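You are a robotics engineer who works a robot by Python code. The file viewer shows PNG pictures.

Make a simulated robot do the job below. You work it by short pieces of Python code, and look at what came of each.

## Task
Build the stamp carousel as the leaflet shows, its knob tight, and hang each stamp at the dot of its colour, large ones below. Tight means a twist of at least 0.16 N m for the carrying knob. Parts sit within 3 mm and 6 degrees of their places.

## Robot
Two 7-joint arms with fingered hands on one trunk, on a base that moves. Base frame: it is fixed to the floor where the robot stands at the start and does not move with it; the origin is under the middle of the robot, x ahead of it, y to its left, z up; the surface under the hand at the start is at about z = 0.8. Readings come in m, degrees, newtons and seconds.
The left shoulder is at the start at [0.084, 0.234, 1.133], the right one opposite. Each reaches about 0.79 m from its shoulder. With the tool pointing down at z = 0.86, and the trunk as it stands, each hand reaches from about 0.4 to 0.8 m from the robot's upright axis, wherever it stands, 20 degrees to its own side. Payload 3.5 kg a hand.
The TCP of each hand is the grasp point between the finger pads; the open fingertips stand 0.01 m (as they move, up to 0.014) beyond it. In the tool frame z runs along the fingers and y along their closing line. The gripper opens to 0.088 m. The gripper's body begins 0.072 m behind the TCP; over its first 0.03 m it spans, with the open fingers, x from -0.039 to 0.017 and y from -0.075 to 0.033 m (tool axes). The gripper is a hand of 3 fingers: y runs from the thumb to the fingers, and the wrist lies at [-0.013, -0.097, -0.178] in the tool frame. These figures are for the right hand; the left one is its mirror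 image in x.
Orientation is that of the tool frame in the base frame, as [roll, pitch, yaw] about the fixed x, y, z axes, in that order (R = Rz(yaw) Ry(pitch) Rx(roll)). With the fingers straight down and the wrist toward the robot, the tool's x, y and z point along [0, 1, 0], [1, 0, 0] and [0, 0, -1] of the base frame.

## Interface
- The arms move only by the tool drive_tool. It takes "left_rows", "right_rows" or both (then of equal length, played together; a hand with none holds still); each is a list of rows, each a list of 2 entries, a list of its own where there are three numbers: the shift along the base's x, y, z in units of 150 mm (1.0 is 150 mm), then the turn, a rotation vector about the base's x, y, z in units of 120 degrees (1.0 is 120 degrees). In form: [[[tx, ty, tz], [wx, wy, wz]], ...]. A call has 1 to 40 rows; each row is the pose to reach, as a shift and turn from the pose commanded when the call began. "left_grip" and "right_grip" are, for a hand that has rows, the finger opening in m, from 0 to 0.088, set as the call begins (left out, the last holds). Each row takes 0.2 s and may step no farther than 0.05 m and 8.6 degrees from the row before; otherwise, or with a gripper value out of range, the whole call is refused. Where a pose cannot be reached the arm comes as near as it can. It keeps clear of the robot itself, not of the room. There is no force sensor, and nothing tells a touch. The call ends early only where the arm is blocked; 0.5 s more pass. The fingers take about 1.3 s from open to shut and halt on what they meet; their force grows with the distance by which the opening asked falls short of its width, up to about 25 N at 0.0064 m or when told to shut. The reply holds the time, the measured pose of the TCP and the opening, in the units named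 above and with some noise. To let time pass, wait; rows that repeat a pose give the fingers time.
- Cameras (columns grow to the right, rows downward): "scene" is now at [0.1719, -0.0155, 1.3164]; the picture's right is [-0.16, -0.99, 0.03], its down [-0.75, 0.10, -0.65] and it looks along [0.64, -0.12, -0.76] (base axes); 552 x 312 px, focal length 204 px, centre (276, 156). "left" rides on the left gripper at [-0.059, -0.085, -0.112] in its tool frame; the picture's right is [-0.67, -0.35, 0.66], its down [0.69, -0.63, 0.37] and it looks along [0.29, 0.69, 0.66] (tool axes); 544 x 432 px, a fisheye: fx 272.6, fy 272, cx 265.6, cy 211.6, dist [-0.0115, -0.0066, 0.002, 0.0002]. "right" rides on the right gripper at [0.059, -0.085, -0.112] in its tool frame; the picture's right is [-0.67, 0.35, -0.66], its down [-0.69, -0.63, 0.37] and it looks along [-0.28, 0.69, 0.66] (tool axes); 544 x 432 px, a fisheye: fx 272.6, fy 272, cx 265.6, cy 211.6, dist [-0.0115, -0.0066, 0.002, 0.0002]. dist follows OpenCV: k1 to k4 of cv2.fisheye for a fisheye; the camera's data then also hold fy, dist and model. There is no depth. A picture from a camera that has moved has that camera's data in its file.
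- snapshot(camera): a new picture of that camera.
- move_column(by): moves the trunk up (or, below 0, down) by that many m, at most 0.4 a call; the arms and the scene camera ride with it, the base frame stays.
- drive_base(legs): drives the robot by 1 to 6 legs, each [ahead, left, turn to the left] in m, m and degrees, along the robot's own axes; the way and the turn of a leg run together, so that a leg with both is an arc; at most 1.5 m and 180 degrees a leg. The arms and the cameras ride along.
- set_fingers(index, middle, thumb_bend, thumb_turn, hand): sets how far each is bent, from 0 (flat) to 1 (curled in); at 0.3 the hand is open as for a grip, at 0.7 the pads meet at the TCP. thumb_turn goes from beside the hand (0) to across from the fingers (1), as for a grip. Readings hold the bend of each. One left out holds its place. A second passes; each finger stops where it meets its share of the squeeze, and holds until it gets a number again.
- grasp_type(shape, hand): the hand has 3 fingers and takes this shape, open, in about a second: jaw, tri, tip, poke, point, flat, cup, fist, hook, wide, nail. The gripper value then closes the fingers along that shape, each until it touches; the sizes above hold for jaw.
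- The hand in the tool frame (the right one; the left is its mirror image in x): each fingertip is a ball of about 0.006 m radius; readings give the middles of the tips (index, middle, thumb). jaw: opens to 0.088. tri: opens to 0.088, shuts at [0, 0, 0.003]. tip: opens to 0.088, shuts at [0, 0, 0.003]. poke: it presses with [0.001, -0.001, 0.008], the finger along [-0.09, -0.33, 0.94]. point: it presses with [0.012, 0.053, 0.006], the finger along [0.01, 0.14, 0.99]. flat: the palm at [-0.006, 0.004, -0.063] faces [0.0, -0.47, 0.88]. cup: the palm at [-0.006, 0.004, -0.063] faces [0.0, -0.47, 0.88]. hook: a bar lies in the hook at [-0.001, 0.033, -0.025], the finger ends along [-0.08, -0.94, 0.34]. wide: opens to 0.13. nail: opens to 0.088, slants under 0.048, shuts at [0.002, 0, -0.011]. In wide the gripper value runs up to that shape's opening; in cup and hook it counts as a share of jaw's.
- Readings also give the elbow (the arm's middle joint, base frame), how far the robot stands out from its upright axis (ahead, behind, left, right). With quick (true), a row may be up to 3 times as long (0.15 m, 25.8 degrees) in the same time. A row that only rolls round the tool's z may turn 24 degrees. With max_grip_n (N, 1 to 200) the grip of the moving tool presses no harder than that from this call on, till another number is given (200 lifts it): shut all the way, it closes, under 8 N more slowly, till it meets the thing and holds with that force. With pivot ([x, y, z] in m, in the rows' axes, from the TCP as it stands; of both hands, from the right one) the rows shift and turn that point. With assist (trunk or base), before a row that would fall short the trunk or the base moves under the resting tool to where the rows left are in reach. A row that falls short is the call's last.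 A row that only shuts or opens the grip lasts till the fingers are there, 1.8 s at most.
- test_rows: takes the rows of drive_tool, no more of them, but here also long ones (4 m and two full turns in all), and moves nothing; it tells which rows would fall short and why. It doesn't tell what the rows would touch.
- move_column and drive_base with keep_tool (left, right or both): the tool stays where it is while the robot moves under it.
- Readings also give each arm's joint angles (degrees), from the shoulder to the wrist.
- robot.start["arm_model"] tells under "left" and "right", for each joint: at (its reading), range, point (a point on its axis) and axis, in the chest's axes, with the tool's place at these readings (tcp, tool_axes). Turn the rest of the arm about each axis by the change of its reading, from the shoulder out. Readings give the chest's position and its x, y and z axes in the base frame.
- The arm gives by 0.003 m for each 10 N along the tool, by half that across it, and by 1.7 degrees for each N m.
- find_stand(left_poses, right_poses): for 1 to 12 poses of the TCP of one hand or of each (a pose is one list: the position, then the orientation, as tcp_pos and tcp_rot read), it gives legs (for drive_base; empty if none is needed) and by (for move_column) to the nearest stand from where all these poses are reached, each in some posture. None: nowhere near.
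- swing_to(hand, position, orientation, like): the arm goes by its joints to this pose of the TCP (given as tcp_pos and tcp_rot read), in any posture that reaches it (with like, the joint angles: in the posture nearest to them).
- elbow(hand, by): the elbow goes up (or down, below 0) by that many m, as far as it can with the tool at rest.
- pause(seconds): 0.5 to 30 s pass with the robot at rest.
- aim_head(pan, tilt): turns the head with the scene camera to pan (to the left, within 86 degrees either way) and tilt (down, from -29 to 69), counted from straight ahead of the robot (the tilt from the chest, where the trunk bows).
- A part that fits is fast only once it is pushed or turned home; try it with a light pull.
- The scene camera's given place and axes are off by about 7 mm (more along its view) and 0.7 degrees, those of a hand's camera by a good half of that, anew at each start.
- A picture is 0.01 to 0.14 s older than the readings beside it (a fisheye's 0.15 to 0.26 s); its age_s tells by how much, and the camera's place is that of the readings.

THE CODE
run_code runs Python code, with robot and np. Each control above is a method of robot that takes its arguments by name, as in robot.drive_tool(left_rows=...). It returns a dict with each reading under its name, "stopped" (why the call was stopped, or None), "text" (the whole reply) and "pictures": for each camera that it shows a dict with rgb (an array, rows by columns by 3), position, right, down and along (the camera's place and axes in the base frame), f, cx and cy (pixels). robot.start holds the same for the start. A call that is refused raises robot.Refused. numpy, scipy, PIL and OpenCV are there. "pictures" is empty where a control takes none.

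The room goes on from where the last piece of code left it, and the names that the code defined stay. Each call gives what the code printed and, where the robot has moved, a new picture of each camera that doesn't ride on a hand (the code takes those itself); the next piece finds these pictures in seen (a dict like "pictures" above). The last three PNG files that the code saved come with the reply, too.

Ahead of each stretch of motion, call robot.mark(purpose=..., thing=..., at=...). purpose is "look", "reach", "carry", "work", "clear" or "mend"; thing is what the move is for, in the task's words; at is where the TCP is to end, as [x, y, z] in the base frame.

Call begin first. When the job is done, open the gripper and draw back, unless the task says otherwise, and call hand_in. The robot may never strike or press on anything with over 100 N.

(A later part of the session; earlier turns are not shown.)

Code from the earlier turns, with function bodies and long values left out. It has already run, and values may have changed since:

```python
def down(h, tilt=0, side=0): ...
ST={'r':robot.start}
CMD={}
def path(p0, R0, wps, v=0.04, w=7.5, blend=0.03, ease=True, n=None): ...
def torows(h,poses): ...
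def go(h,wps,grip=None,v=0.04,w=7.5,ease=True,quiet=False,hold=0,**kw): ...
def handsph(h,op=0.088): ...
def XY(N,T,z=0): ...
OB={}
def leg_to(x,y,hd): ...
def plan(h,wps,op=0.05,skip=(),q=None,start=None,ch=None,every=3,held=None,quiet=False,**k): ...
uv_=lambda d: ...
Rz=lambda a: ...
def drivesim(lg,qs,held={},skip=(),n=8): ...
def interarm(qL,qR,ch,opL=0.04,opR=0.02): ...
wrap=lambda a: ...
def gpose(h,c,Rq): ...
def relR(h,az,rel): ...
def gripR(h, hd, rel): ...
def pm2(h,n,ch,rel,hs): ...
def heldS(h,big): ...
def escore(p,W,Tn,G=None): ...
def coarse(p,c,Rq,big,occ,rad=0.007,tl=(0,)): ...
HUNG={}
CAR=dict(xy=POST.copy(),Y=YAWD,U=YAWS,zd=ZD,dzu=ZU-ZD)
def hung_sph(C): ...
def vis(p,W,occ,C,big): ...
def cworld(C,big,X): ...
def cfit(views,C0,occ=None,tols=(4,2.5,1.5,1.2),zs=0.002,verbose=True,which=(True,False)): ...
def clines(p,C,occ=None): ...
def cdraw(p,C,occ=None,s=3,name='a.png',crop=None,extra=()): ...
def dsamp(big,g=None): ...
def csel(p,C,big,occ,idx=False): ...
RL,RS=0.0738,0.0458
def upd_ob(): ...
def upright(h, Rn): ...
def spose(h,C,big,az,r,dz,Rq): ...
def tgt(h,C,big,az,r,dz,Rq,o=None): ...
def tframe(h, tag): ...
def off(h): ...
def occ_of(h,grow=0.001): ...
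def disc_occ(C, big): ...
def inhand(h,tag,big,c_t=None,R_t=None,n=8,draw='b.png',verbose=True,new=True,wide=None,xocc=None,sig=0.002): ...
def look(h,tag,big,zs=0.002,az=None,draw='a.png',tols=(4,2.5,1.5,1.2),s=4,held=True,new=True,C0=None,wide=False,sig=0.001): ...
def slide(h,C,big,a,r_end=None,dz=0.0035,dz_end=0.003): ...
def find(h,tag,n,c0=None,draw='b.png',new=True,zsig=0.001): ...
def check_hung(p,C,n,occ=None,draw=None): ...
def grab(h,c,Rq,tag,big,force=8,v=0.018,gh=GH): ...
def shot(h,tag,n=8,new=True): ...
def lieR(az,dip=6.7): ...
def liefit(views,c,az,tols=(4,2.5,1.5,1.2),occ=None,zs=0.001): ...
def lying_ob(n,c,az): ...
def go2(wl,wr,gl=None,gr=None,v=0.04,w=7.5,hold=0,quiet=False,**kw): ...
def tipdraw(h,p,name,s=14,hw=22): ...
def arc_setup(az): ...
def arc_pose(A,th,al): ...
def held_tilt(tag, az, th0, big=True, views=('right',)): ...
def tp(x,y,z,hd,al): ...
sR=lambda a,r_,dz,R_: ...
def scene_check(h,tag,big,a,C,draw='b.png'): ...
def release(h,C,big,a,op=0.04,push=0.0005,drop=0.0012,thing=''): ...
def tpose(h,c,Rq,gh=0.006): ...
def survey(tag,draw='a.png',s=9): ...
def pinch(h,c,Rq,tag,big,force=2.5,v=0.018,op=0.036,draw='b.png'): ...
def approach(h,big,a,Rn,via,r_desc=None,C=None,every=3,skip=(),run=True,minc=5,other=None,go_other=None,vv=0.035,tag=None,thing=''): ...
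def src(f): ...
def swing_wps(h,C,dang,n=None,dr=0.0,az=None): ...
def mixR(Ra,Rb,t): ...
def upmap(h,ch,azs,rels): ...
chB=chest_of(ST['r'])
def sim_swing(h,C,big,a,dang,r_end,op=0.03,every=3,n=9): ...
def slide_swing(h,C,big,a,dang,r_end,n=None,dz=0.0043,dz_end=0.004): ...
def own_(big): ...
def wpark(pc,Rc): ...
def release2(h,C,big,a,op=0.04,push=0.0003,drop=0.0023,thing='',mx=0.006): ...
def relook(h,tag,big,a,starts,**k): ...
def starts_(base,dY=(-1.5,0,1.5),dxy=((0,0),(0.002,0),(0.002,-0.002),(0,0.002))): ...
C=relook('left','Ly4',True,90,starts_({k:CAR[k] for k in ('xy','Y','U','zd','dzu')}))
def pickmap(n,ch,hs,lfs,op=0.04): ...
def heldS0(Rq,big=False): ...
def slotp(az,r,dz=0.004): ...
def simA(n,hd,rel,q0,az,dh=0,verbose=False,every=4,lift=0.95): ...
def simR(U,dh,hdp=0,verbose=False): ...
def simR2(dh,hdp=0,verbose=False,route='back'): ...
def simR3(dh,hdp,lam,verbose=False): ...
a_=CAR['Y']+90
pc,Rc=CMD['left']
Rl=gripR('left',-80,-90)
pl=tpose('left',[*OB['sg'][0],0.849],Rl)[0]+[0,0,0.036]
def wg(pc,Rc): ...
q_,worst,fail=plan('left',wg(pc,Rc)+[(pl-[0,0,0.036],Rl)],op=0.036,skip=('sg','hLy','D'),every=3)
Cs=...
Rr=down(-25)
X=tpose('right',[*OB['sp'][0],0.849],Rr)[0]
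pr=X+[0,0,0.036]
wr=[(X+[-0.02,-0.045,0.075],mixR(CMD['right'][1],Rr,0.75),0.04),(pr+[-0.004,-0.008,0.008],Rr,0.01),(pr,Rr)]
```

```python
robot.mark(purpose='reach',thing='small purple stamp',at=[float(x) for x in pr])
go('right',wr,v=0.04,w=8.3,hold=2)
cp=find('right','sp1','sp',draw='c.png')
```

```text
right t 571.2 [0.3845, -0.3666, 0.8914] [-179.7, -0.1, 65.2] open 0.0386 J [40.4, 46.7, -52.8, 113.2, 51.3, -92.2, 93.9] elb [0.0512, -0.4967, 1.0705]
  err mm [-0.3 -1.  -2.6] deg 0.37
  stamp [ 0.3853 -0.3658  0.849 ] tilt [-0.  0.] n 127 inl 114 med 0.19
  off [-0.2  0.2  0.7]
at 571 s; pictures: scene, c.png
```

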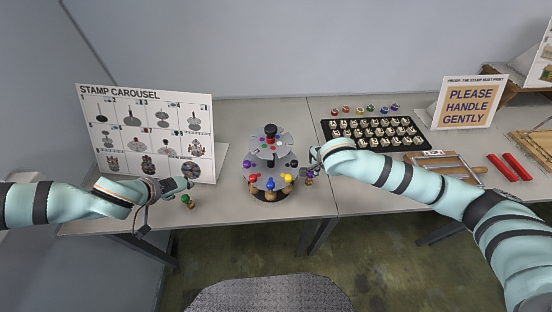

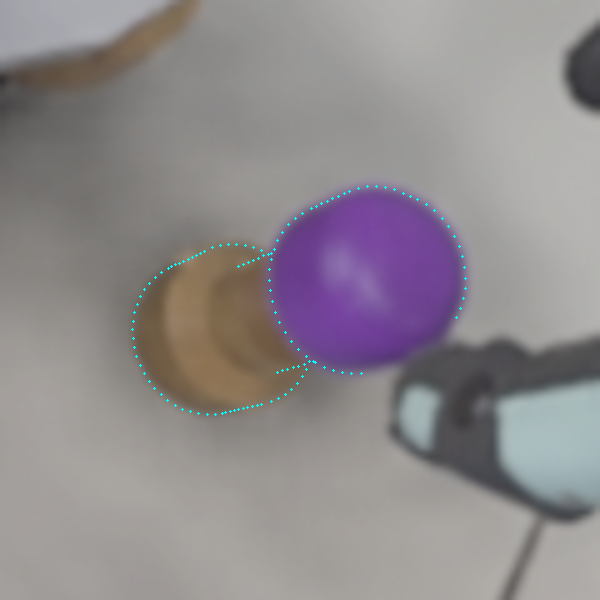

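```python
robot.mark(purpose='reach',thing='small purple stamp',at=[float(cp[0]),float(cp[1]),0.858])
pinch('right',cp+[0,0,0.001],Rr,'sp2',False)
OB.pop('sp')
az=CAR['U']+300
Rn=down(wrap(az-90+10)); Ri=upright('right',Rn)
p0=CMD['right'][0]
via=[(p0+[0,0,0.02],Rr,0.012),(p0+[-0.012,-0.02,0.11],Rr,0.04),(np.array([0.39,-0.37,1.10]),Rr,0.05),(slotp(300,0.065,0.125),mixR(Rr,Ri,0.6),0.04),(slotp(20,0.08,0.10),Ri,0.03)]
wr,Ri,ok=approach('right',False,300,Rn,via,every=2,minc=2)
print(ok)
```

```text
held: tilt [-1.1  0.8] grip centre in tool [ 0.3 -2.3  2. ] tips (r,z) [[16.1, 4.4], [7.4, 50.2], [17.6, 6.3]] 0.0228
  tips from the grip centre (tool axes) [[1.2, 16.1, 1.1], [-0.8, -17.6, 0.1]]
0 [ 0.386 -0.365  0.871]  [ 40  46 -55 111  48 -89  94] elbz 1.06 [(9, 'table', 32), (25, 'D', 6)] arm (43, 'd_on', 17) body 157
2 [ 0.38  -0.376  0.927]  [ 43  51 -50 117  58 -96  95] elbz 1.09 [(40, 'fLk', 32), (44, 'D', 32)] arm (54, 'd_on', 17) body 163
4 [ 0.379 -0.38   1.011]  [  51   55  -45  122   75 -106  100] elbz 1.14 [(61, 'hLk', 32), (69, 'D', 32)] arm (110, 'd_on', 13) body 168
6 [ 0.394 -0.367  1.102]  [  65   56  -44  121   93 -117  107] elbz 1.19 [(64, 'd_on', 32), (100, 'knob', 32)] arm (157, 'knob', 13) body 168
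8 [ 0.453 -0.328  1.133]  [  78   44  -49  107   96 -123  114] elbz 1.22 [(49, 'knob', 32), (56, 'd_on', 32)] arm (150, 'knob', 13) body 179
10 [ 0.496 -0.283  1.142]  [  85   34  -53   94   96 -125  118] elbz 1.23 [(32, 'knob', 32), (53, 'slL', 32)] arm (149, 'knob', 13) body 177
12 [ 0.521 -0.234  1.127]  [  88   24  -57   85   93 -124  122] elbz 1.23 [(42, 'knob', 32), (50, 'd_on', 32)] arm (136, 'knob', 13) body 164
14 [ 0.519 -0.204  1.082]  [  85   20  -60   86   88 -123  126] elbz 1.21 [(13, 'd_on', 32), (52, 'knob', 32)] arm (98, 'knob', 13) body 158
16 [ 0.511 -0.194  1.039]  [  81   18  -63   87   83 -120  127] elbz 1.18 [(10, 'd_on', 33), (53, 'knob', 34)] arm (62, 'knob', 13) body 155
17 [ 0.504 -0.201  1.028]  [  79   20  -64   89   82 -119  128] elbz 1.18 [(3, 'd_on', 34), (45, 'knob', 34)] arm (48, 'knob', 13) body 156
worst (3, 'd_on', 34) in slot (22, 'knob', 8) [  78.   25.  -64.   96.   83. -121.  130.] False every row is in reach
True
at 573 s; pictures: scene, b.png
```

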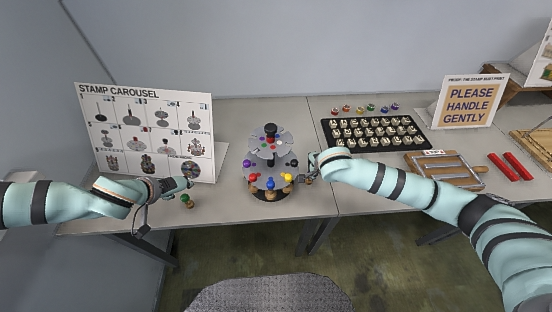

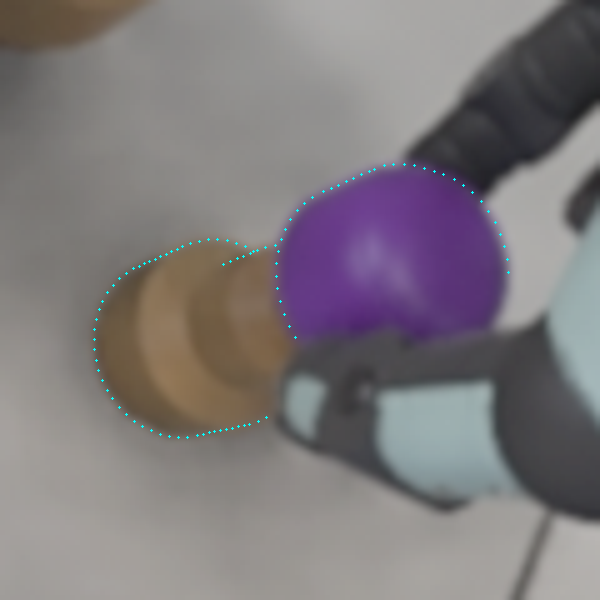

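```python
via=[(p0+[0,0,0.02],Rr,0.012),(p0+[-0.008,-0.014,0.11],Rr,0.04),(np.array([0.405,-0.365,1.085]),Rr,0.05),(slotp(310,0.08,0.078),mixR(Rr,Ri,0.6),0.04),(slotp(20,0.092,0.065),Ri,0.03)]
wr,Ri,ok=approach('right',False,300,Rn,via,every=2,minc=2)
print(interarm(np.array(ST['r']['left_joint angles']),np.array([79,20,-64,89,82,-119,128]),chB))
if ok:
    robot.mark(purpose='carry',thing='small purple stamp',at=[float(x) for x in wr[-1][0]])
    go('right',wr,v=0.03,hold=2)
    C=look('right','sp3',False,az=300,wide=True)
    print(C)
```

```text
0 [ 0.386 -0.365  0.871]  [ 40  46 -55 110  48 -89  93] elbz 1.06 [(9, 'table', 32), (25, 'D', 6)] arm (43, 'd_on', 17) body 157
2 [ 0.382 -0.372  0.925]  [ 43  50 -51 117  57 -96  96] elbz 1.09 [(36, 'fLk', 32), (40, 'D', 33)] arm (51, 'd_on', 17) body 162
4 [ 0.387 -0.375  1.006]  [  51   53  -46  121   73 -107  100] elbz 1.13 [(51, 'hLk', 32), (60, 'D', 32)] arm (100, 'd_on', 13) body 168
6 [ 0.414 -0.36   1.087]  [  65   51  -45  117   89 -117  106] elbz 1.18 [(44, 'd_on', 32), (86, 'knob', 32)] arm (135, 'knob', 13) body 175
8 [ 0.479 -0.325  1.098]  [  74   39  -49  101   87 -120  109] elbz 1.19 [(24, 'd_on', 32), (48, 'knob', 32)] arm (116, 'knob', 13) body 185
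10 [ 0.515 -0.278  1.097]  [  80   29  -53   90   86 -121  113] elbz 1.20 [(20, 'd_on', 32), (38, 'knob', 32)] arm (107, 'knob', 13) body 175
12 [ 0.535 -0.226  1.09 ]  [  84   19  -56   81   85 -122  118] elbz 1.20 [(22, 'd_on', 32), (57, 'knob', 32)] arm (106, 'knob', 13) body 158
14 [ 0.514 -0.192  1.055]  [  81   17  -60   86   84 -124  127] elbz 1.18 [(10, 'd_on', 32), (57, 'knob', 34)] arm (77, 'knob', 13) body 152
16 [ 0.504 -0.201  1.028]  [  77   19  -61   89   81 -122  127] elbz 1.17 [(3, 'd_on', 34), (45, 'knob', 34)] arm (48, 'knob', 13) body 154
worst (3, 'd_on', 34) in slot (22, 'knob', 8) [  75.   23.  -61.   96.   83. -124.  129.] False every row is in reach
(151, 15, 17)
right t 577.2 [0.506, -0.2008, 1.0261] [-178.2, -0.3, 55.4] open 0.0193 J [77.6, 18.8, -61.9, 89.3, 80.7, -121.0, 127.0] elb [0.2408, -0.3826, 1.168]
  err mm [ 1.6 -0.2 -1.7] deg 0.28
  carousel [ 0.4511 -0.2494] zd 0.9056 Y -253.5 U -254.9 inl (257, 289) [111, 167] med 0.22
  held: tilt [ 1.2 -0.5] grip centre in tool [ 0.4 -2.   2.2] tips (r,z) [[15.9, 3.9], [7.8, 52.2], [17.1, 6.7]] 0.0193
  neck: r 72.1 side -0.7 mm, head over disc 1.3 mm off [ 0.2 -0.2  1.1]
{'xy': array([ 0.4511, -0.2494]), 'Y': np.float64(-253.54997261166625), 'U': np.float64(-254.92149977330791), 'zd': np.float64(0.9055736777716105), 'dzu': np.float64(0.11172085035348768), 'q': (257, 289), 'neck': array([ 0.0721, -0.0007,  0.0013])}
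at 577 s; pictures: scene, a.png
```

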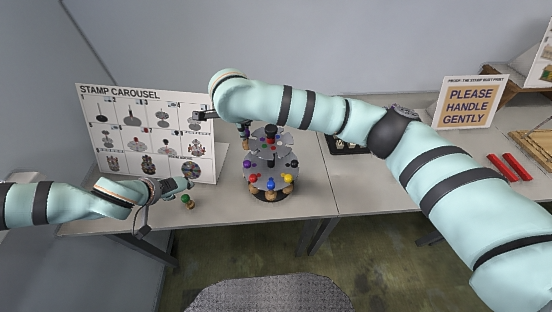

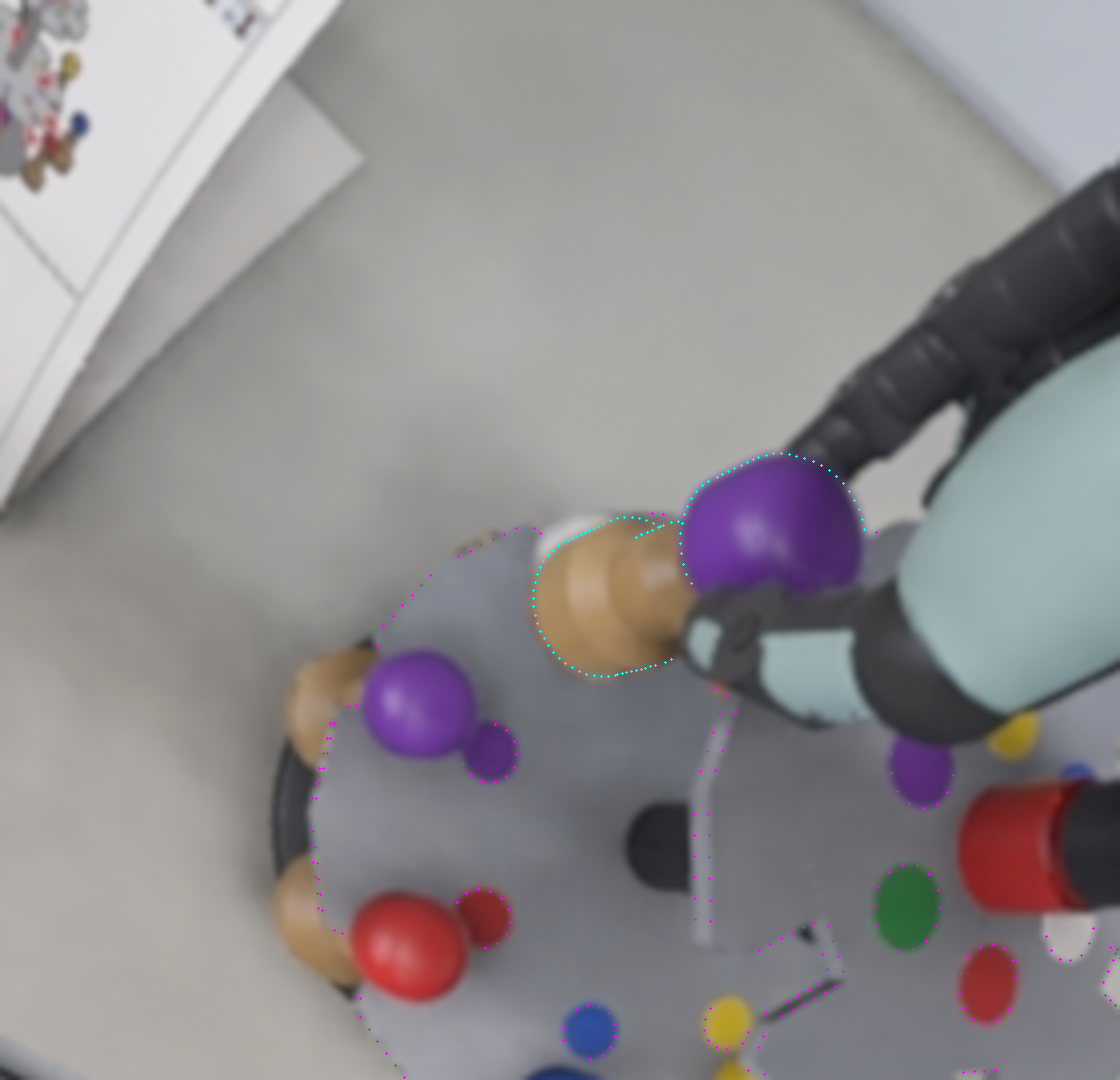

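```python
src(scene_check)
scene_check('right','sp3',False,300,C)
```

```text
scene_check : R0_ z0 three tag 16 ('scene',) CALL 0 [] ps H h [] ct, Rt_ c, Rq _ occ_of h 0.002 CALL oc ((0.006, 0.0145), (-0.02, 0.01), (-0.033, 0.01), (-0.052, 0.02)) z r_ to L3 z, r_ c, Rq apply|self 0 0 z CALL + r_ to L2 body z r_ cfit ps dict C CAR 'U' [] ('U',) CALL np vstack|self oc, body CALL 0.0003 (2, 1.5, 1.2) ('zs', 'tols') CALL Cs Cs 'zd' [] big to L5 0 to L6 Cs 'dzu' [] + zt zt C 'neck' [] 2 [] + z0 Rq R0_ np vstack|self oc disc_occ Cs big CALL hung_sph Cs CALL CALL xo c Cs 'xy' [] C 'xy' [] - 0 + c0 sfit ps c0 Rq, big True xo (2, 1.5, 1.2) R0_ z0 <code object <lambda> at 0x7fe4eed17330, file "code265", line 6> closure False ('tilt', 'occ', 'tols', 'pri', 'verbose') CALL c2 R2 Rz big to L7 Cs 'Y' [] to L8 Cs 'U' [] a - CALL apply|self c2 0.0065 R2 apply|self (0, 0, 1) CALL * - Cs 'xy' [] 0 - CALL d print '  scene: neck r %.1f side %.1f' d 0 [] 1000 * d 1 [] 1000 * % CALL draw to L9 Image fromarray|self sdraw ps c2 R2 big xo 30 12 clines ps Cs np vstack|self oc, body CALL CALL ('occ', 'h', 's', 'lines') CALL CALL save|self draw CALL d Cs RET r_ z
  carousel [ 0.45   -0.2501] zd 0.9055 Y -253.4 U -254.7 inl (458, 494) [178, 305] med 0.20
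  scene: neck r 72.8 side -0.8
at 577 s; pictures: b.png
```

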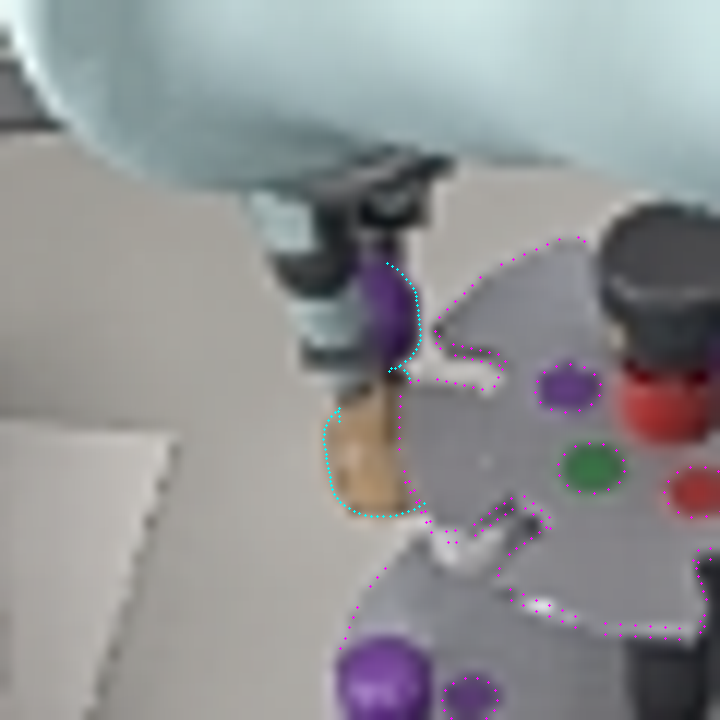

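```python
robot.mark(purpose='carry',thing='small purple stamp',at=[0.485,-0.219,1.03])
slide('right',C,False,300,r_end=RS+0.0005,dz=0.0047,dz_end=0.0044)
C=look('right','sp4',False,az=300,C0=C,wide=True)
scene_check('right','sp4',False,300,C)
print(C)
```

```text
carousel [ 0.4501 -0.2521] zd 0.9064 Y -253.6 U -254.8 inl (264, 289) [103, 175] med 0.22
  held: tilt [ 1.6 -1.1] grip centre in tool [ 0.3 -1.6  2.9] tips (r,z) [[15.5, 4.8], [7.6, 53.0], [17.6, 7.3]] 0.0193
  neck: r 48.7 side -0.5 mm, head over disc 3.7 mm off [-0.7  0.8  0.2]
  carousel [ 0.4495 -0.2499] zd 0.9063 Y -253.4 U -254.9 inl (425, 462) [184, 267] med 0.22
  scene: neck r 47.2 side -1.9
{'xy': array([ 0.4501, -0.2521]), 'Y': np.float64(-253.57867800522925), 'U': np.float64(-254.77227091121054), 'zd': np.float64(0.9063676332380507), 'dzu': np.float64(0.11172085035348768), 'q': (264, 289), 'neck': array([ 0.0487, -0.0005,  0.0037])}
at 579 s; pictures: scene, a.png, b.png
```

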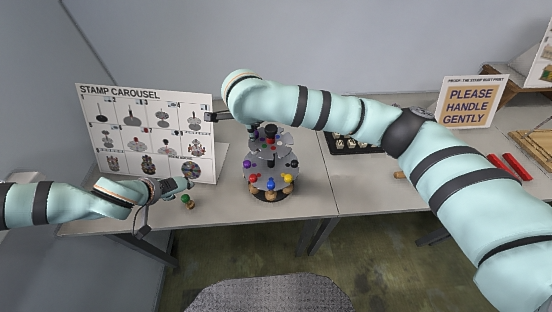

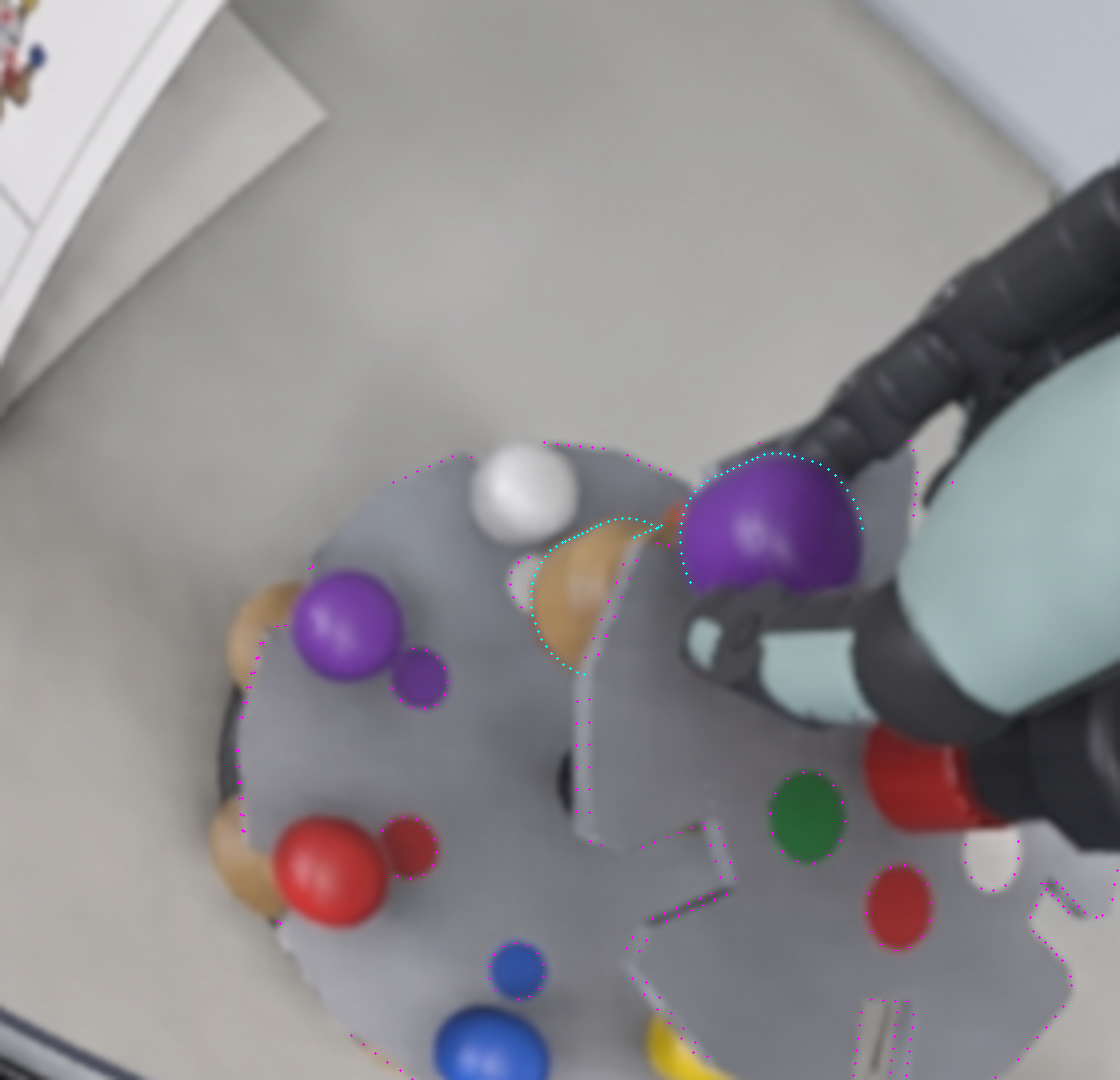

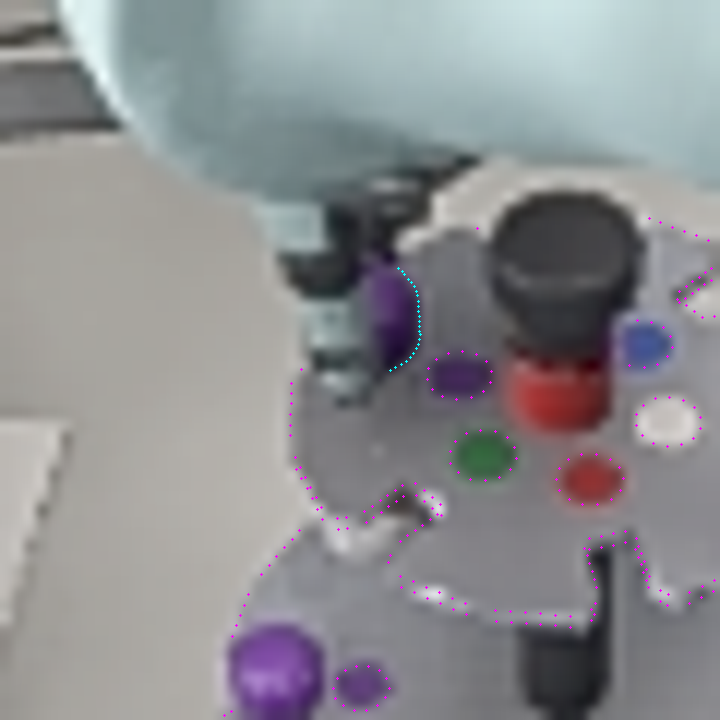

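```python
xa,ya=XY(0.169,0.2445)[:2]
lgA=leg_to(xa,ya,-90.1); print(xa,ya,lgA)
a_=C['U']+300
pc,Rc=CMD['right']
Rp=down(-25)
def wpark(pc,Rc): return [(pc+0.006*uv_(a_)+[0,0,0.035],Rc,0.015),(pc+0.0*uv_(a_)+[0,-0.01,0.085],Rc,0.03),(np.array([0.40,-0.33,1.13]),Rp,0.05),(np.array([0.28,-0.41,1.12]),Rp)]
qr,worst,fail=plan('right',wpark(pc,Rc),op=0.036,skip=('d_on',),every=3); print(worst,fail)
drivesim(lgA,{'right':qr})
```

```text
0.2562175 0.15061249999999998 [-0.025388824272349304, 0.2993684836111706, -64.8]
0 [ 0.487 -0.217  1.045]  [  78   23  -61   95   85 -124  130] elbz 1.18 [(27, 'knob', 5), (31, 'slL', 2)] arm (53, 'knob', 13) body 159
3 [ 0.486 -0.226  1.107]  [  84   26  -58   95   96 -130  131] elbz 1.22 [(39, 'knob', 2), (64, 'slL', 2)] arm (113, 'knob', 13) body 163
6 [ 0.42  -0.306  1.127]  [  76   45  -49  115   99 -128  121] elbz 1.21 [(67, 'knob', 0), (91, 'slL', 0)] arm (143, 'knob', 13) body 158
9 [ 0.374 -0.347  1.128]  [  68   56  -42  125  101 -125  115] elbz 1.21 [(108, 'knob', 0), (126, 'slL', 0)] arm (175, 'knob', 13) body 147
12 [ 0.339 -0.371  1.125]  [  62   63  -37  131  102 -122  112] elbz 1.21 [(142, 'knob', 0), (156, 'slL', 0)] arm (201, 'knob', 13) body 136
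15 [ 0.304 -0.394  1.122]  [  54   71  -29  136  103 -118  107] elbz 1.21 [(179, 'knob', 0), (191, 'slL', 0)] arm (231, 'knob', 13) body 129
17 [ 0.28 -0.41  1.12]  [  47   76  -23  139  103 -113  102] elbz 1.21 [(205, 'knob', 0), (215, 'slL', 0)] arm (253, 'knob', 13) body 129
(27, 'knob', 5) False
0.00 [ 0.04 -0.01] [[(183, 'd_on', 0), (205, 'knob', 0)]] leg 0.13 wall 0.41
0.12 [0.04 0.03] [[(209, 'd_on', 0), (235, 'knob', 3)]] leg 0.16 wall 0.34
0.25 [0.04 0.07] [[(236, 'd_on', 0), (264, 'knob', 3)]] leg 0.19 wall 0.28
0.38 [0.05 0.1 ] [[(263, 'd_on', 0), (293, 'knob', 3)]] leg 0.21 wall 0.22
0.50 [0.07 0.14] [[(289, 'd_on', 0), (315, 'hLy', 0)]] leg 0.23 wall 0.17
0.62 [0.09 0.17] [[(314, 'd_on', 0), (336, 'hLy', 0)]] leg 0.25 wall 0.13
0.75 [0.11 0.2 ] [[(338, 'd_on', 0), (356, 'hLy', 0)]] leg 0.25 wall 0.10
0.88 [0.14 0.22] [[(360, 'd_on', 0), (377, 'hLy', 0)]] leg 0.20 wall 0.08
1.00 [0.17 0.24] [[(376, 'd_on', 17), (391, 'knob', 17)]] leg 0.14 wall 0.07
at 579 s; pictures: none, as the robot has not moved
```

```python
C['neck']=np.array([0.048,-0.001,0.0037])
release2('right',C,False,300,op=0.036,drop=0.0026,thing='small purple stamp')
HUNG['sp']=(False,300); upd_ob()
pc,Rc=CMD['right']
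w=[(pc+0.006*uv_(a_)+[0,0,0.035],Rc,0.015),(pc+[0,-0.01,0.085],Rc,0.03),(np.array([0.40,-0.33,1.125]),Rp,0.05),(np.array([0.32,-0.40,1.12]),Rp)]
robot.mark(purpose='clear',thing='small purple stamp',at=[0.32,-0.40,1.12])
go('right',w,v=0.04,hold=1)
Cs=survey('sp5')
CAR.update(Y=Cs['Y'],U=Cs['U']); upd_ob()
cg=find('left','sg2','sg',draw='c.png')
robot.mark(purpose='reach',thing='small green stamp',at=[float(cg[0]),float(cg[1]),0.858])
pinch('left',cg+[0,0,0.001],Rl,'sg3',False)
OB.pop('sg')
```

```text
right t 583.3 [0.3215, -0.4011, 1.1188] [-179.7, -0.1, 64.9] open 0.0365 J [55.9, 69.1, -31.1, 132.9, 101.2, -116.9, 105.0] elb [0.0263, -0.5506, 1.203]
  err mm [ 1.5 -1.1 -1.2] deg 0.33
  carousel [ 0.4514 -0.2509] zd 0.9037 Y -253.5 U -254.5 inl (435, 471) [184, 276] med 0.19
  hung Lk r 73.2 side 0.9 dz -0.0
  hung Lp r 73.5 side 0.7 dz -0.0
  hung Lr r 72.3 side -1.7 dz -0.0
  hung Lb r 74.2 side -0.1 dz -0.0
  hung Ly r 72.6 side -0.9 dz -0.0
  hung sp r 45.3 side 0.7 dz -0.0
  stamp [0.4992 0.0178 0.8492] tilt [-0. -0.] n 150 inl 142 med 0.21
  off [-3.7  1.5  0.3]
  held: tilt [-0.3  0.7] grip centre in tool [-0.6 -1.8  2. ] tips (r,z) [[17.1, 5.4], [9.2, 50.7], [16.5, 6.6]] 0.0207
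  tips from the grip centre (tool axes) [[0.5, 17.1, 0.6], [0.4, -16.5, -0.2]]
at 585 s; pictures: scene, a.png, c.png, b.png
```

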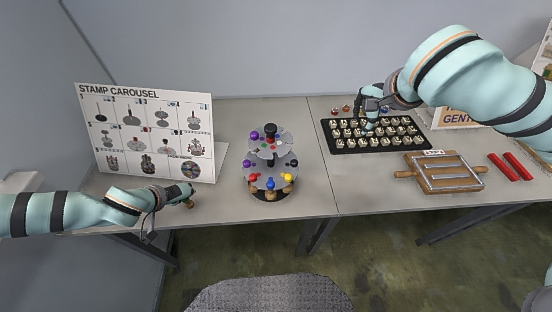

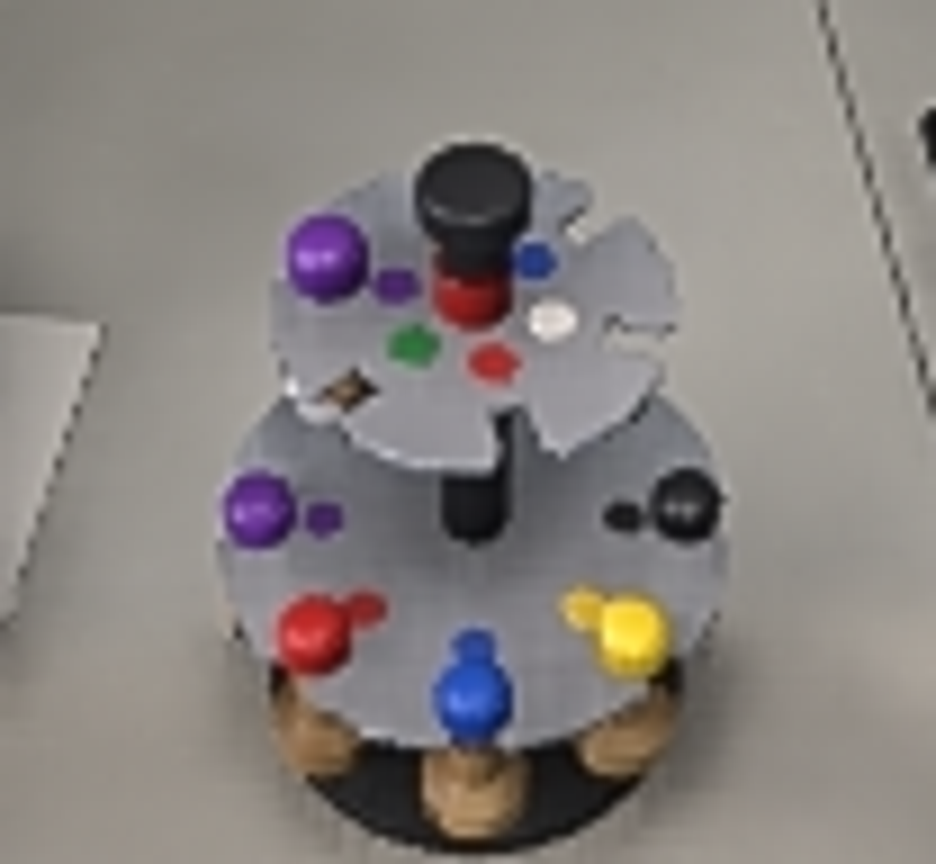

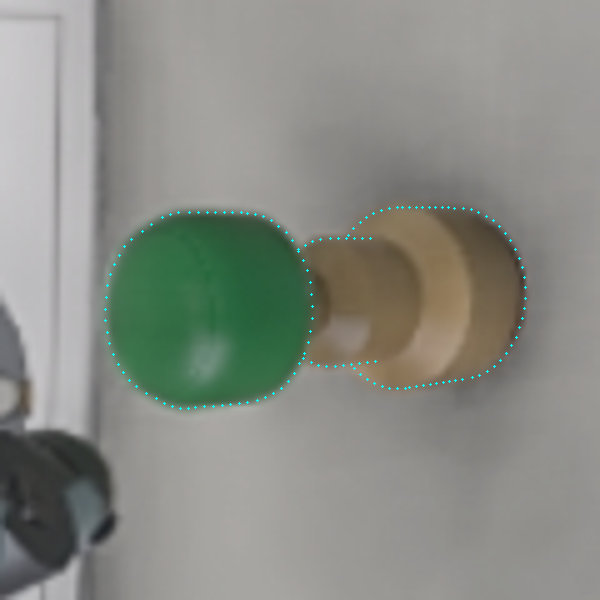

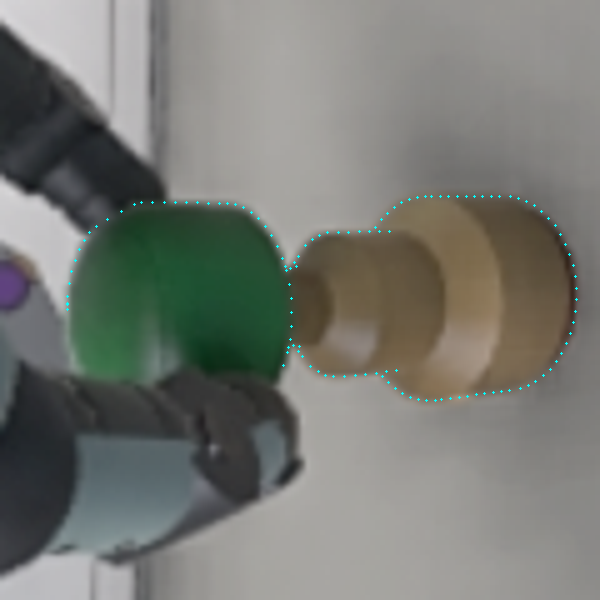

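```python
az=CAR['U']+0
Rn=relR('left',az,-90); Ri=upright('left',Rn)
p0=CMD['left'][0]
via=[(p0+[0,0,0.02],Rl,0.012),(p0+[-0.02,-0.025,0.10],Rl,0.04),(np.array([0.435,-0.085,1.03]),mixR(Rl,Ri,0.6),0.04)]
wl,Ri,ok=approach('left',False,0,Rn,via,every=2,minc=2,r_desc=0.095)
print(ok,[np.round(w[0],3) for w in wl])
```

```text
0 [0.495 0.018 0.87 ]  [ 59  75 -93 124  21 -41  55] elbz 1.20 [(8, 'table', 32), (67, 'wall', 24)] arm (67, 'wall', 24) body 146
2 [0.483 0.003 0.926]  [ 67  78 -94 132  33 -47  55] elbz 1.24 [(64, 'table', 32), (67, 'wall', 24)] arm (67, 'wall', 24) body 129
4 [ 0.472 -0.012  0.963]  [ 74  79 -94 136  41 -48  50] elbz 1.26 [(71, 'wall', 24), (101, 'table', 32)] arm (71, 'wall', 24) body 120
6 [ 0.468 -0.021  0.971]  [ 78  79 -96 135  44 -43  42] elbz 1.27 [(73, 'wall', 24), (109, 'table', 32)] arm (73, 'wall', 24) body 123
8 [ 0.463 -0.03   0.98 ]  [ 81  79 -98 135  48 -38  34] elbz 1.28 [(77, 'wall', 24), (118, 'table', 32)] arm (77, 'wall', 24) body 128
10 [ 0.458 -0.039  0.988]  [  86   79 -101  134   54  -33   24] elbz 1.29 [(82, 'wall', 24), (112, 'd_on', 7)] arm (82, 'wall', 24) body 134
12 [ 0.454 -0.048  0.996]  [  91   78 -105  132   61  -28   13] elbz 1.30 [(89, 'wall', 24), (106, 'd_on', 7)] arm (89, 'wall', 24) body 140
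14 [ 0.449 -0.057  1.005]  [  98   76 -111  131   70  -22    0] elbz 1.32 [(99, 'd_on', 4), (99, 'wall', 24)] arm (99, 'wall', 24) body 147
16 [ 0.444 -0.067  1.013]  [ 105   73 -117  129   85  -17  -19] elbz 1.34 [(92, 'd_on', 4), (98, 'hLr', 32)] arm (114, 'wall', 24) body 155
18 [ 0.44  -0.076  1.021]  [ 106   72 -116  127  107  -18  -42] elbz 1.35 [(88, 'd_on', 4), (93, 'hLr', 32)] arm (119, 'wall', 24) body 163
20 [ 0.435 -0.085  1.03 ]  [ 102   72 -109  125  120  -25  -54] elbz 1.33 [(82, 'd_on', 1), (90, 'hLr', 32)] arm (117, 'wall', 24) body 172
22 [ 0.433 -0.098  1.034]  [  98   70 -103  122  128  -31  -62] elbz 1.32 [(71, 'd_on', 1), (83, 'hLr', 32)] arm (122, 'wall', 24) body 183
24 [ 0.431 -0.111  1.038]  [ 96  67 -98 118 135 -37 -69] elbz 1.31 [(61, 'd_on', 1), (76, 'hLr', 32)] arm (130, 'wall', 24) body 188
26 [ 0.429 -0.124  1.042]  [ 95  64 -95 114 141 -44 -74] elbz 1.31 [(53, 'd_on', 1), (72, 'hLr', 32)] arm (131, 'd_on', 13) body 194
28 [ 0.427 -0.137  1.046]  [ 94  61 -92 110 145 -50 -78] elbz 1.30 [(42, 'd_on', 32), (70, 'hLr', 32)] arm (125, 'knob', 13) body 198
30 [ 0.426 -0.15   1.051]  [ 94  58 -90 105 150 -56 -82] elbz 1.30 [(29, 'd_on', 32), (62, 'hsp', 32)] arm (115, 'knob', 13) body 200
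32 [ 0.425 -0.162  1.046]  [ 93  54 -89 101 152 -60 -85] elbz 1.29 [(20, 'd_on', 32), (54, 'fsp', 32)] arm (102, 'knob', 13) body 202
34 [ 0.43  -0.181  1.028]  [ 91  50 -90  96 151 -60 -86] elbz 1.27 [(3, 'd_on', 34), (36, 'hsp', 2)] arm (76, 'knob', 13) body 203
worst (3, 'd_on', 34) in slot (8, 'hsp', 2) [ 92.  45. -89.  90. 153. -62. -86.] False every row is in reach
True [array([0.495, 0.018, 0.878]), array([ 0.475, -0.007,  0.958]), array([ 0.435, -0.085,  1.03 ]), array([ 0.424, -0.16 ,  1.054]), array([ 0.426, -0.165,  1.032]), array([ 0.43 , -0.181,  1.028])]
at 585 s; pictures: scene
```

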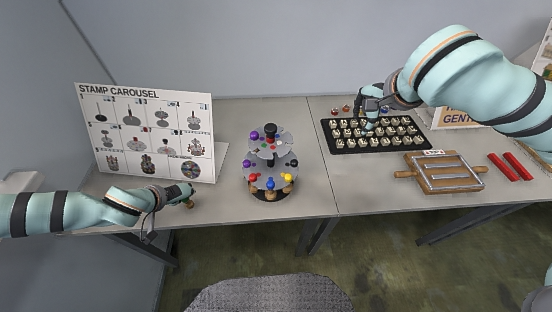

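```python
def appr2(h,big,a,Rn,via,dzm=0.0048,op=0.034,every=3,skip=(),minc=2,ch=None):
    az=(CAR['Y'] if big else CAR['U'])+a
    Ri=upright(h,Rn); rm=0.101 if big else 0.074
    sP=lambda r,dz:spose(h,CAR,big,az,r,dz,Ri)
    wps=list(via)+[sP(rm+0.016,dzm+0.002)+(0.014,),sP(rm,dzm)]
    q,worst,fail=plan(h,wps,op=0.02,every=every,held=heldS(h,big),skip=skip,quiet=every>50)
    q2,w2,f2=plan(h,[sP(RL if big else RS,0.004)],op=op,q=q,start=wps[-1][:2],skip=(('D' if big else 'd_on'),)+tuple(skip),quiet=True)
    ps=path(*CMD[h],wps+[sP(RL if big else RS,0.004)],v=0.04)
    t=robot.test_rows(**{h+'_rows':torows(h,ps[::-1][::int(np.ceil(len(ps)/40))][::-1])})['text']
    print('worst',worst,'in slot',w2,np.round(q2),fail or f2,t.split('\n')[0][:160])
    return wps,Ri,('every row' in t and not fail and not f2 and worst[0]>=minc and w2[0]>=minc)
Rn=gripR('left',az+90+10,-90); Ri=upright('left',Rn)
via=[(p0+[0,0,0.02],Rl,0.012),(p0+[-0.02,-0.025,0.10],Rl,0.04),(np.array([0.43,-0.085,1.025]),mixR(Rl,Ri,0.7),0.04)]
wl,Ri,ok=appr2('left',False,0,Rn,via,every=4)
if ok:
    robot.mark(purpose='carry',thing='small green stamp',at=[float(x) for x in wl[-1][0]])
    go('left',wl,v=0.03,w=6,hold=2)
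    C=look('left','sg4',False,az=0,wide=True)
    print(C)
```

```text
0 [0.495 0.018 0.87 ]  [ 59  75 -93 124  21 -41  55] elbz 1.20 [(8, 'table', 32), (67, 'wall', 24)] arm (67, 'wall', 24) body 146
4 [ 0.472 -0.012  0.963]  [ 74  79 -94 136  41 -48  50] elbz 1.26 [(71, 'wall', 24), (101, 'table', 32)] arm (71, 'wall', 24) body 119
8 [ 0.462 -0.03   0.978]  [ 81  79 -98 135  48 -38  34] elbz 1.28 [(76, 'wall', 24), (116, 'table', 32)] arm (76, 'wall', 24) body 127
12 [ 0.451 -0.048  0.993]  [  91   78 -105  132   60  -28   13] elbz 1.30 [(89, 'wall', 24), (106, 'd_on', 7)] arm (89, 'wall', 24) body 139
16 [ 0.441 -0.065  1.008]  [ 105   73 -118  129   82  -16  -17] elbz 1.34 [(93, 'd_on', 4), (97, 'hLr', 32)] arm (115, 'wall', 24) body 153
20 [ 0.431 -0.083  1.023]  [ 102   72 -110  125  118  -23  -55] elbz 1.33 [(83, 'd_on', 1), (88, 'hLr', 32)] arm (119, 'wall', 24) body 169
24 [ 0.428 -0.123  1.028]  [ 96  64 -99 116 134 -36 -69] elbz 1.31 [(48, 'd_on', 1), (60, 'hLr', 32)] arm (120, 'd_on', 13) body 187
28 [ 0.426 -0.166  1.03 ]  [ 93  55 -93 105 144 -48 -78] elbz 1.29 [(16, 'd_on', 1), (48, 'hLr', 32)] arm (92, 'knob', 13) body 198
29 [ 0.43  -0.18   1.029]  [ 93  52 -92 102 145 -49 -78] elbz 1.29 [(4, 'd_on', 34), (37, 'fsp', 32)] arm (78, 'knob', 13) body 198
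worst (4, 'd_on', 34) in slot (13, 'hsp', 2) [ 93.  47. -92.  95. 146. -51. -78.] False every row is in reach
left t 590.2 [0.4316, -0.1803, 1.0295] [-179.1, -21.7, -64.7] open 0.0206 J [94.1, 53.3, -92.3, 103.4, 144.1, -48.9, -76.8] elb [0.4738, 0.1849, 1.2881]
  err mm [ 1.8 -0.2  0.9] deg 0.22
  carousel [ 0.451  -0.2499] zd 0.9037 Y -253.7 U -255.2 inl (235, 263) [131, 121] med 0.25
  held: tilt [-0.4  0.7] grip centre in tool [-0.8 -1.8  1.8] tips (r,z) [[17.1, 5.2], [8.3, 50.7], [16.3, 6.1]] 0.0206
  neck: r 69.5 side 1.2 mm, head over disc 4.7 mm off [-0.6  3.6  0.5]
{'xy': array([ 0.451 , -0.2499]), 'Y': np.float64(-253.7073750409278), 'U': np.float64(-255.1919456098704), 'zd': np.float64(0.9037177840797926), 'dzu': np.float64(0.11172085035348768), 'q': (235, 263), 'neck': array([0.0695, 0.0012, 0.0047])}
at 590 s; pictures: scene, a.png
```

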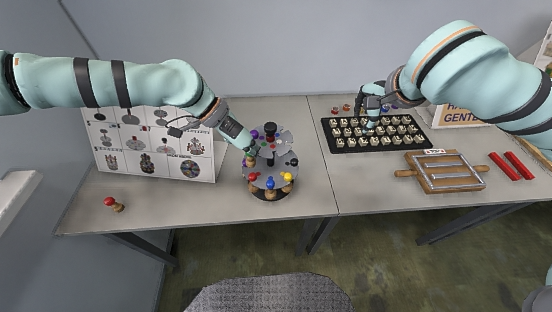

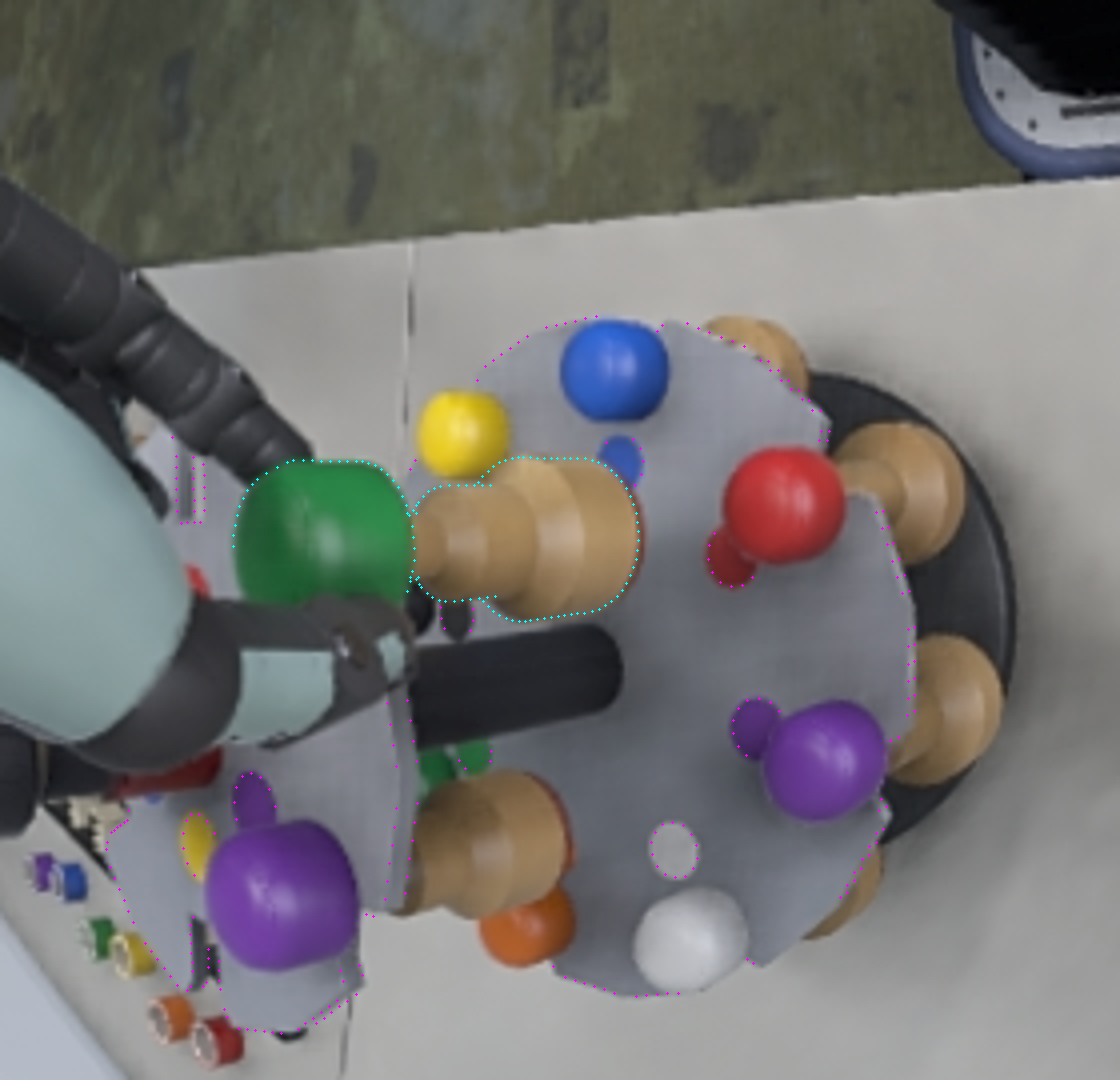

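```python
robot.mark(purpose='carry',thing='small green stamp',at=[0.437,-0.204,1.028])
slide('left',C,False,0,r_end=RS+0.0008,dz=0.0045,dz_end=0.004)
C=look('left','sg5',False,az=0,C0=C,wide=True)
scene_check('left','sg5',False,0,C)
print(C)
```

```text
carousel [ 0.4532 -0.2515] zd 0.9051 Y -253.4 U -255.1 inl (244, 286) [144, 131] med 0.25
  held: tilt [-0.6  0.7] grip centre in tool [-0.7 -1.8  1.6] tips (r,z) [[17.1, 5.0], [8.3, 50.5], [16.3, 5.7]] 0.0206
  neck: r 47.4 side 0.3 mm, head over disc 3.4 mm off [-2.3  4.5 -0. ]
  carousel [ 0.4507 -0.2505] zd 0.9050 Y -253.5 U -255.2 inl (377, 398) [178, 209] med 0.21
  scene: neck r 49.1 side -1.0
{'xy': array([ 0.4532, -0.2515]), 'Y': np.float64(-253.4389151480746), 'U': np.float64(-255.14262036738413), 'zd': np.float64(0.9050950898428571), 'dzu': np.float64(0.11172085035348768), 'q': (244, 286), 'neck': array([0.0474, 0.0003, 0.0034])}
at 592 s; pictures: scene, a.png, b.png
```

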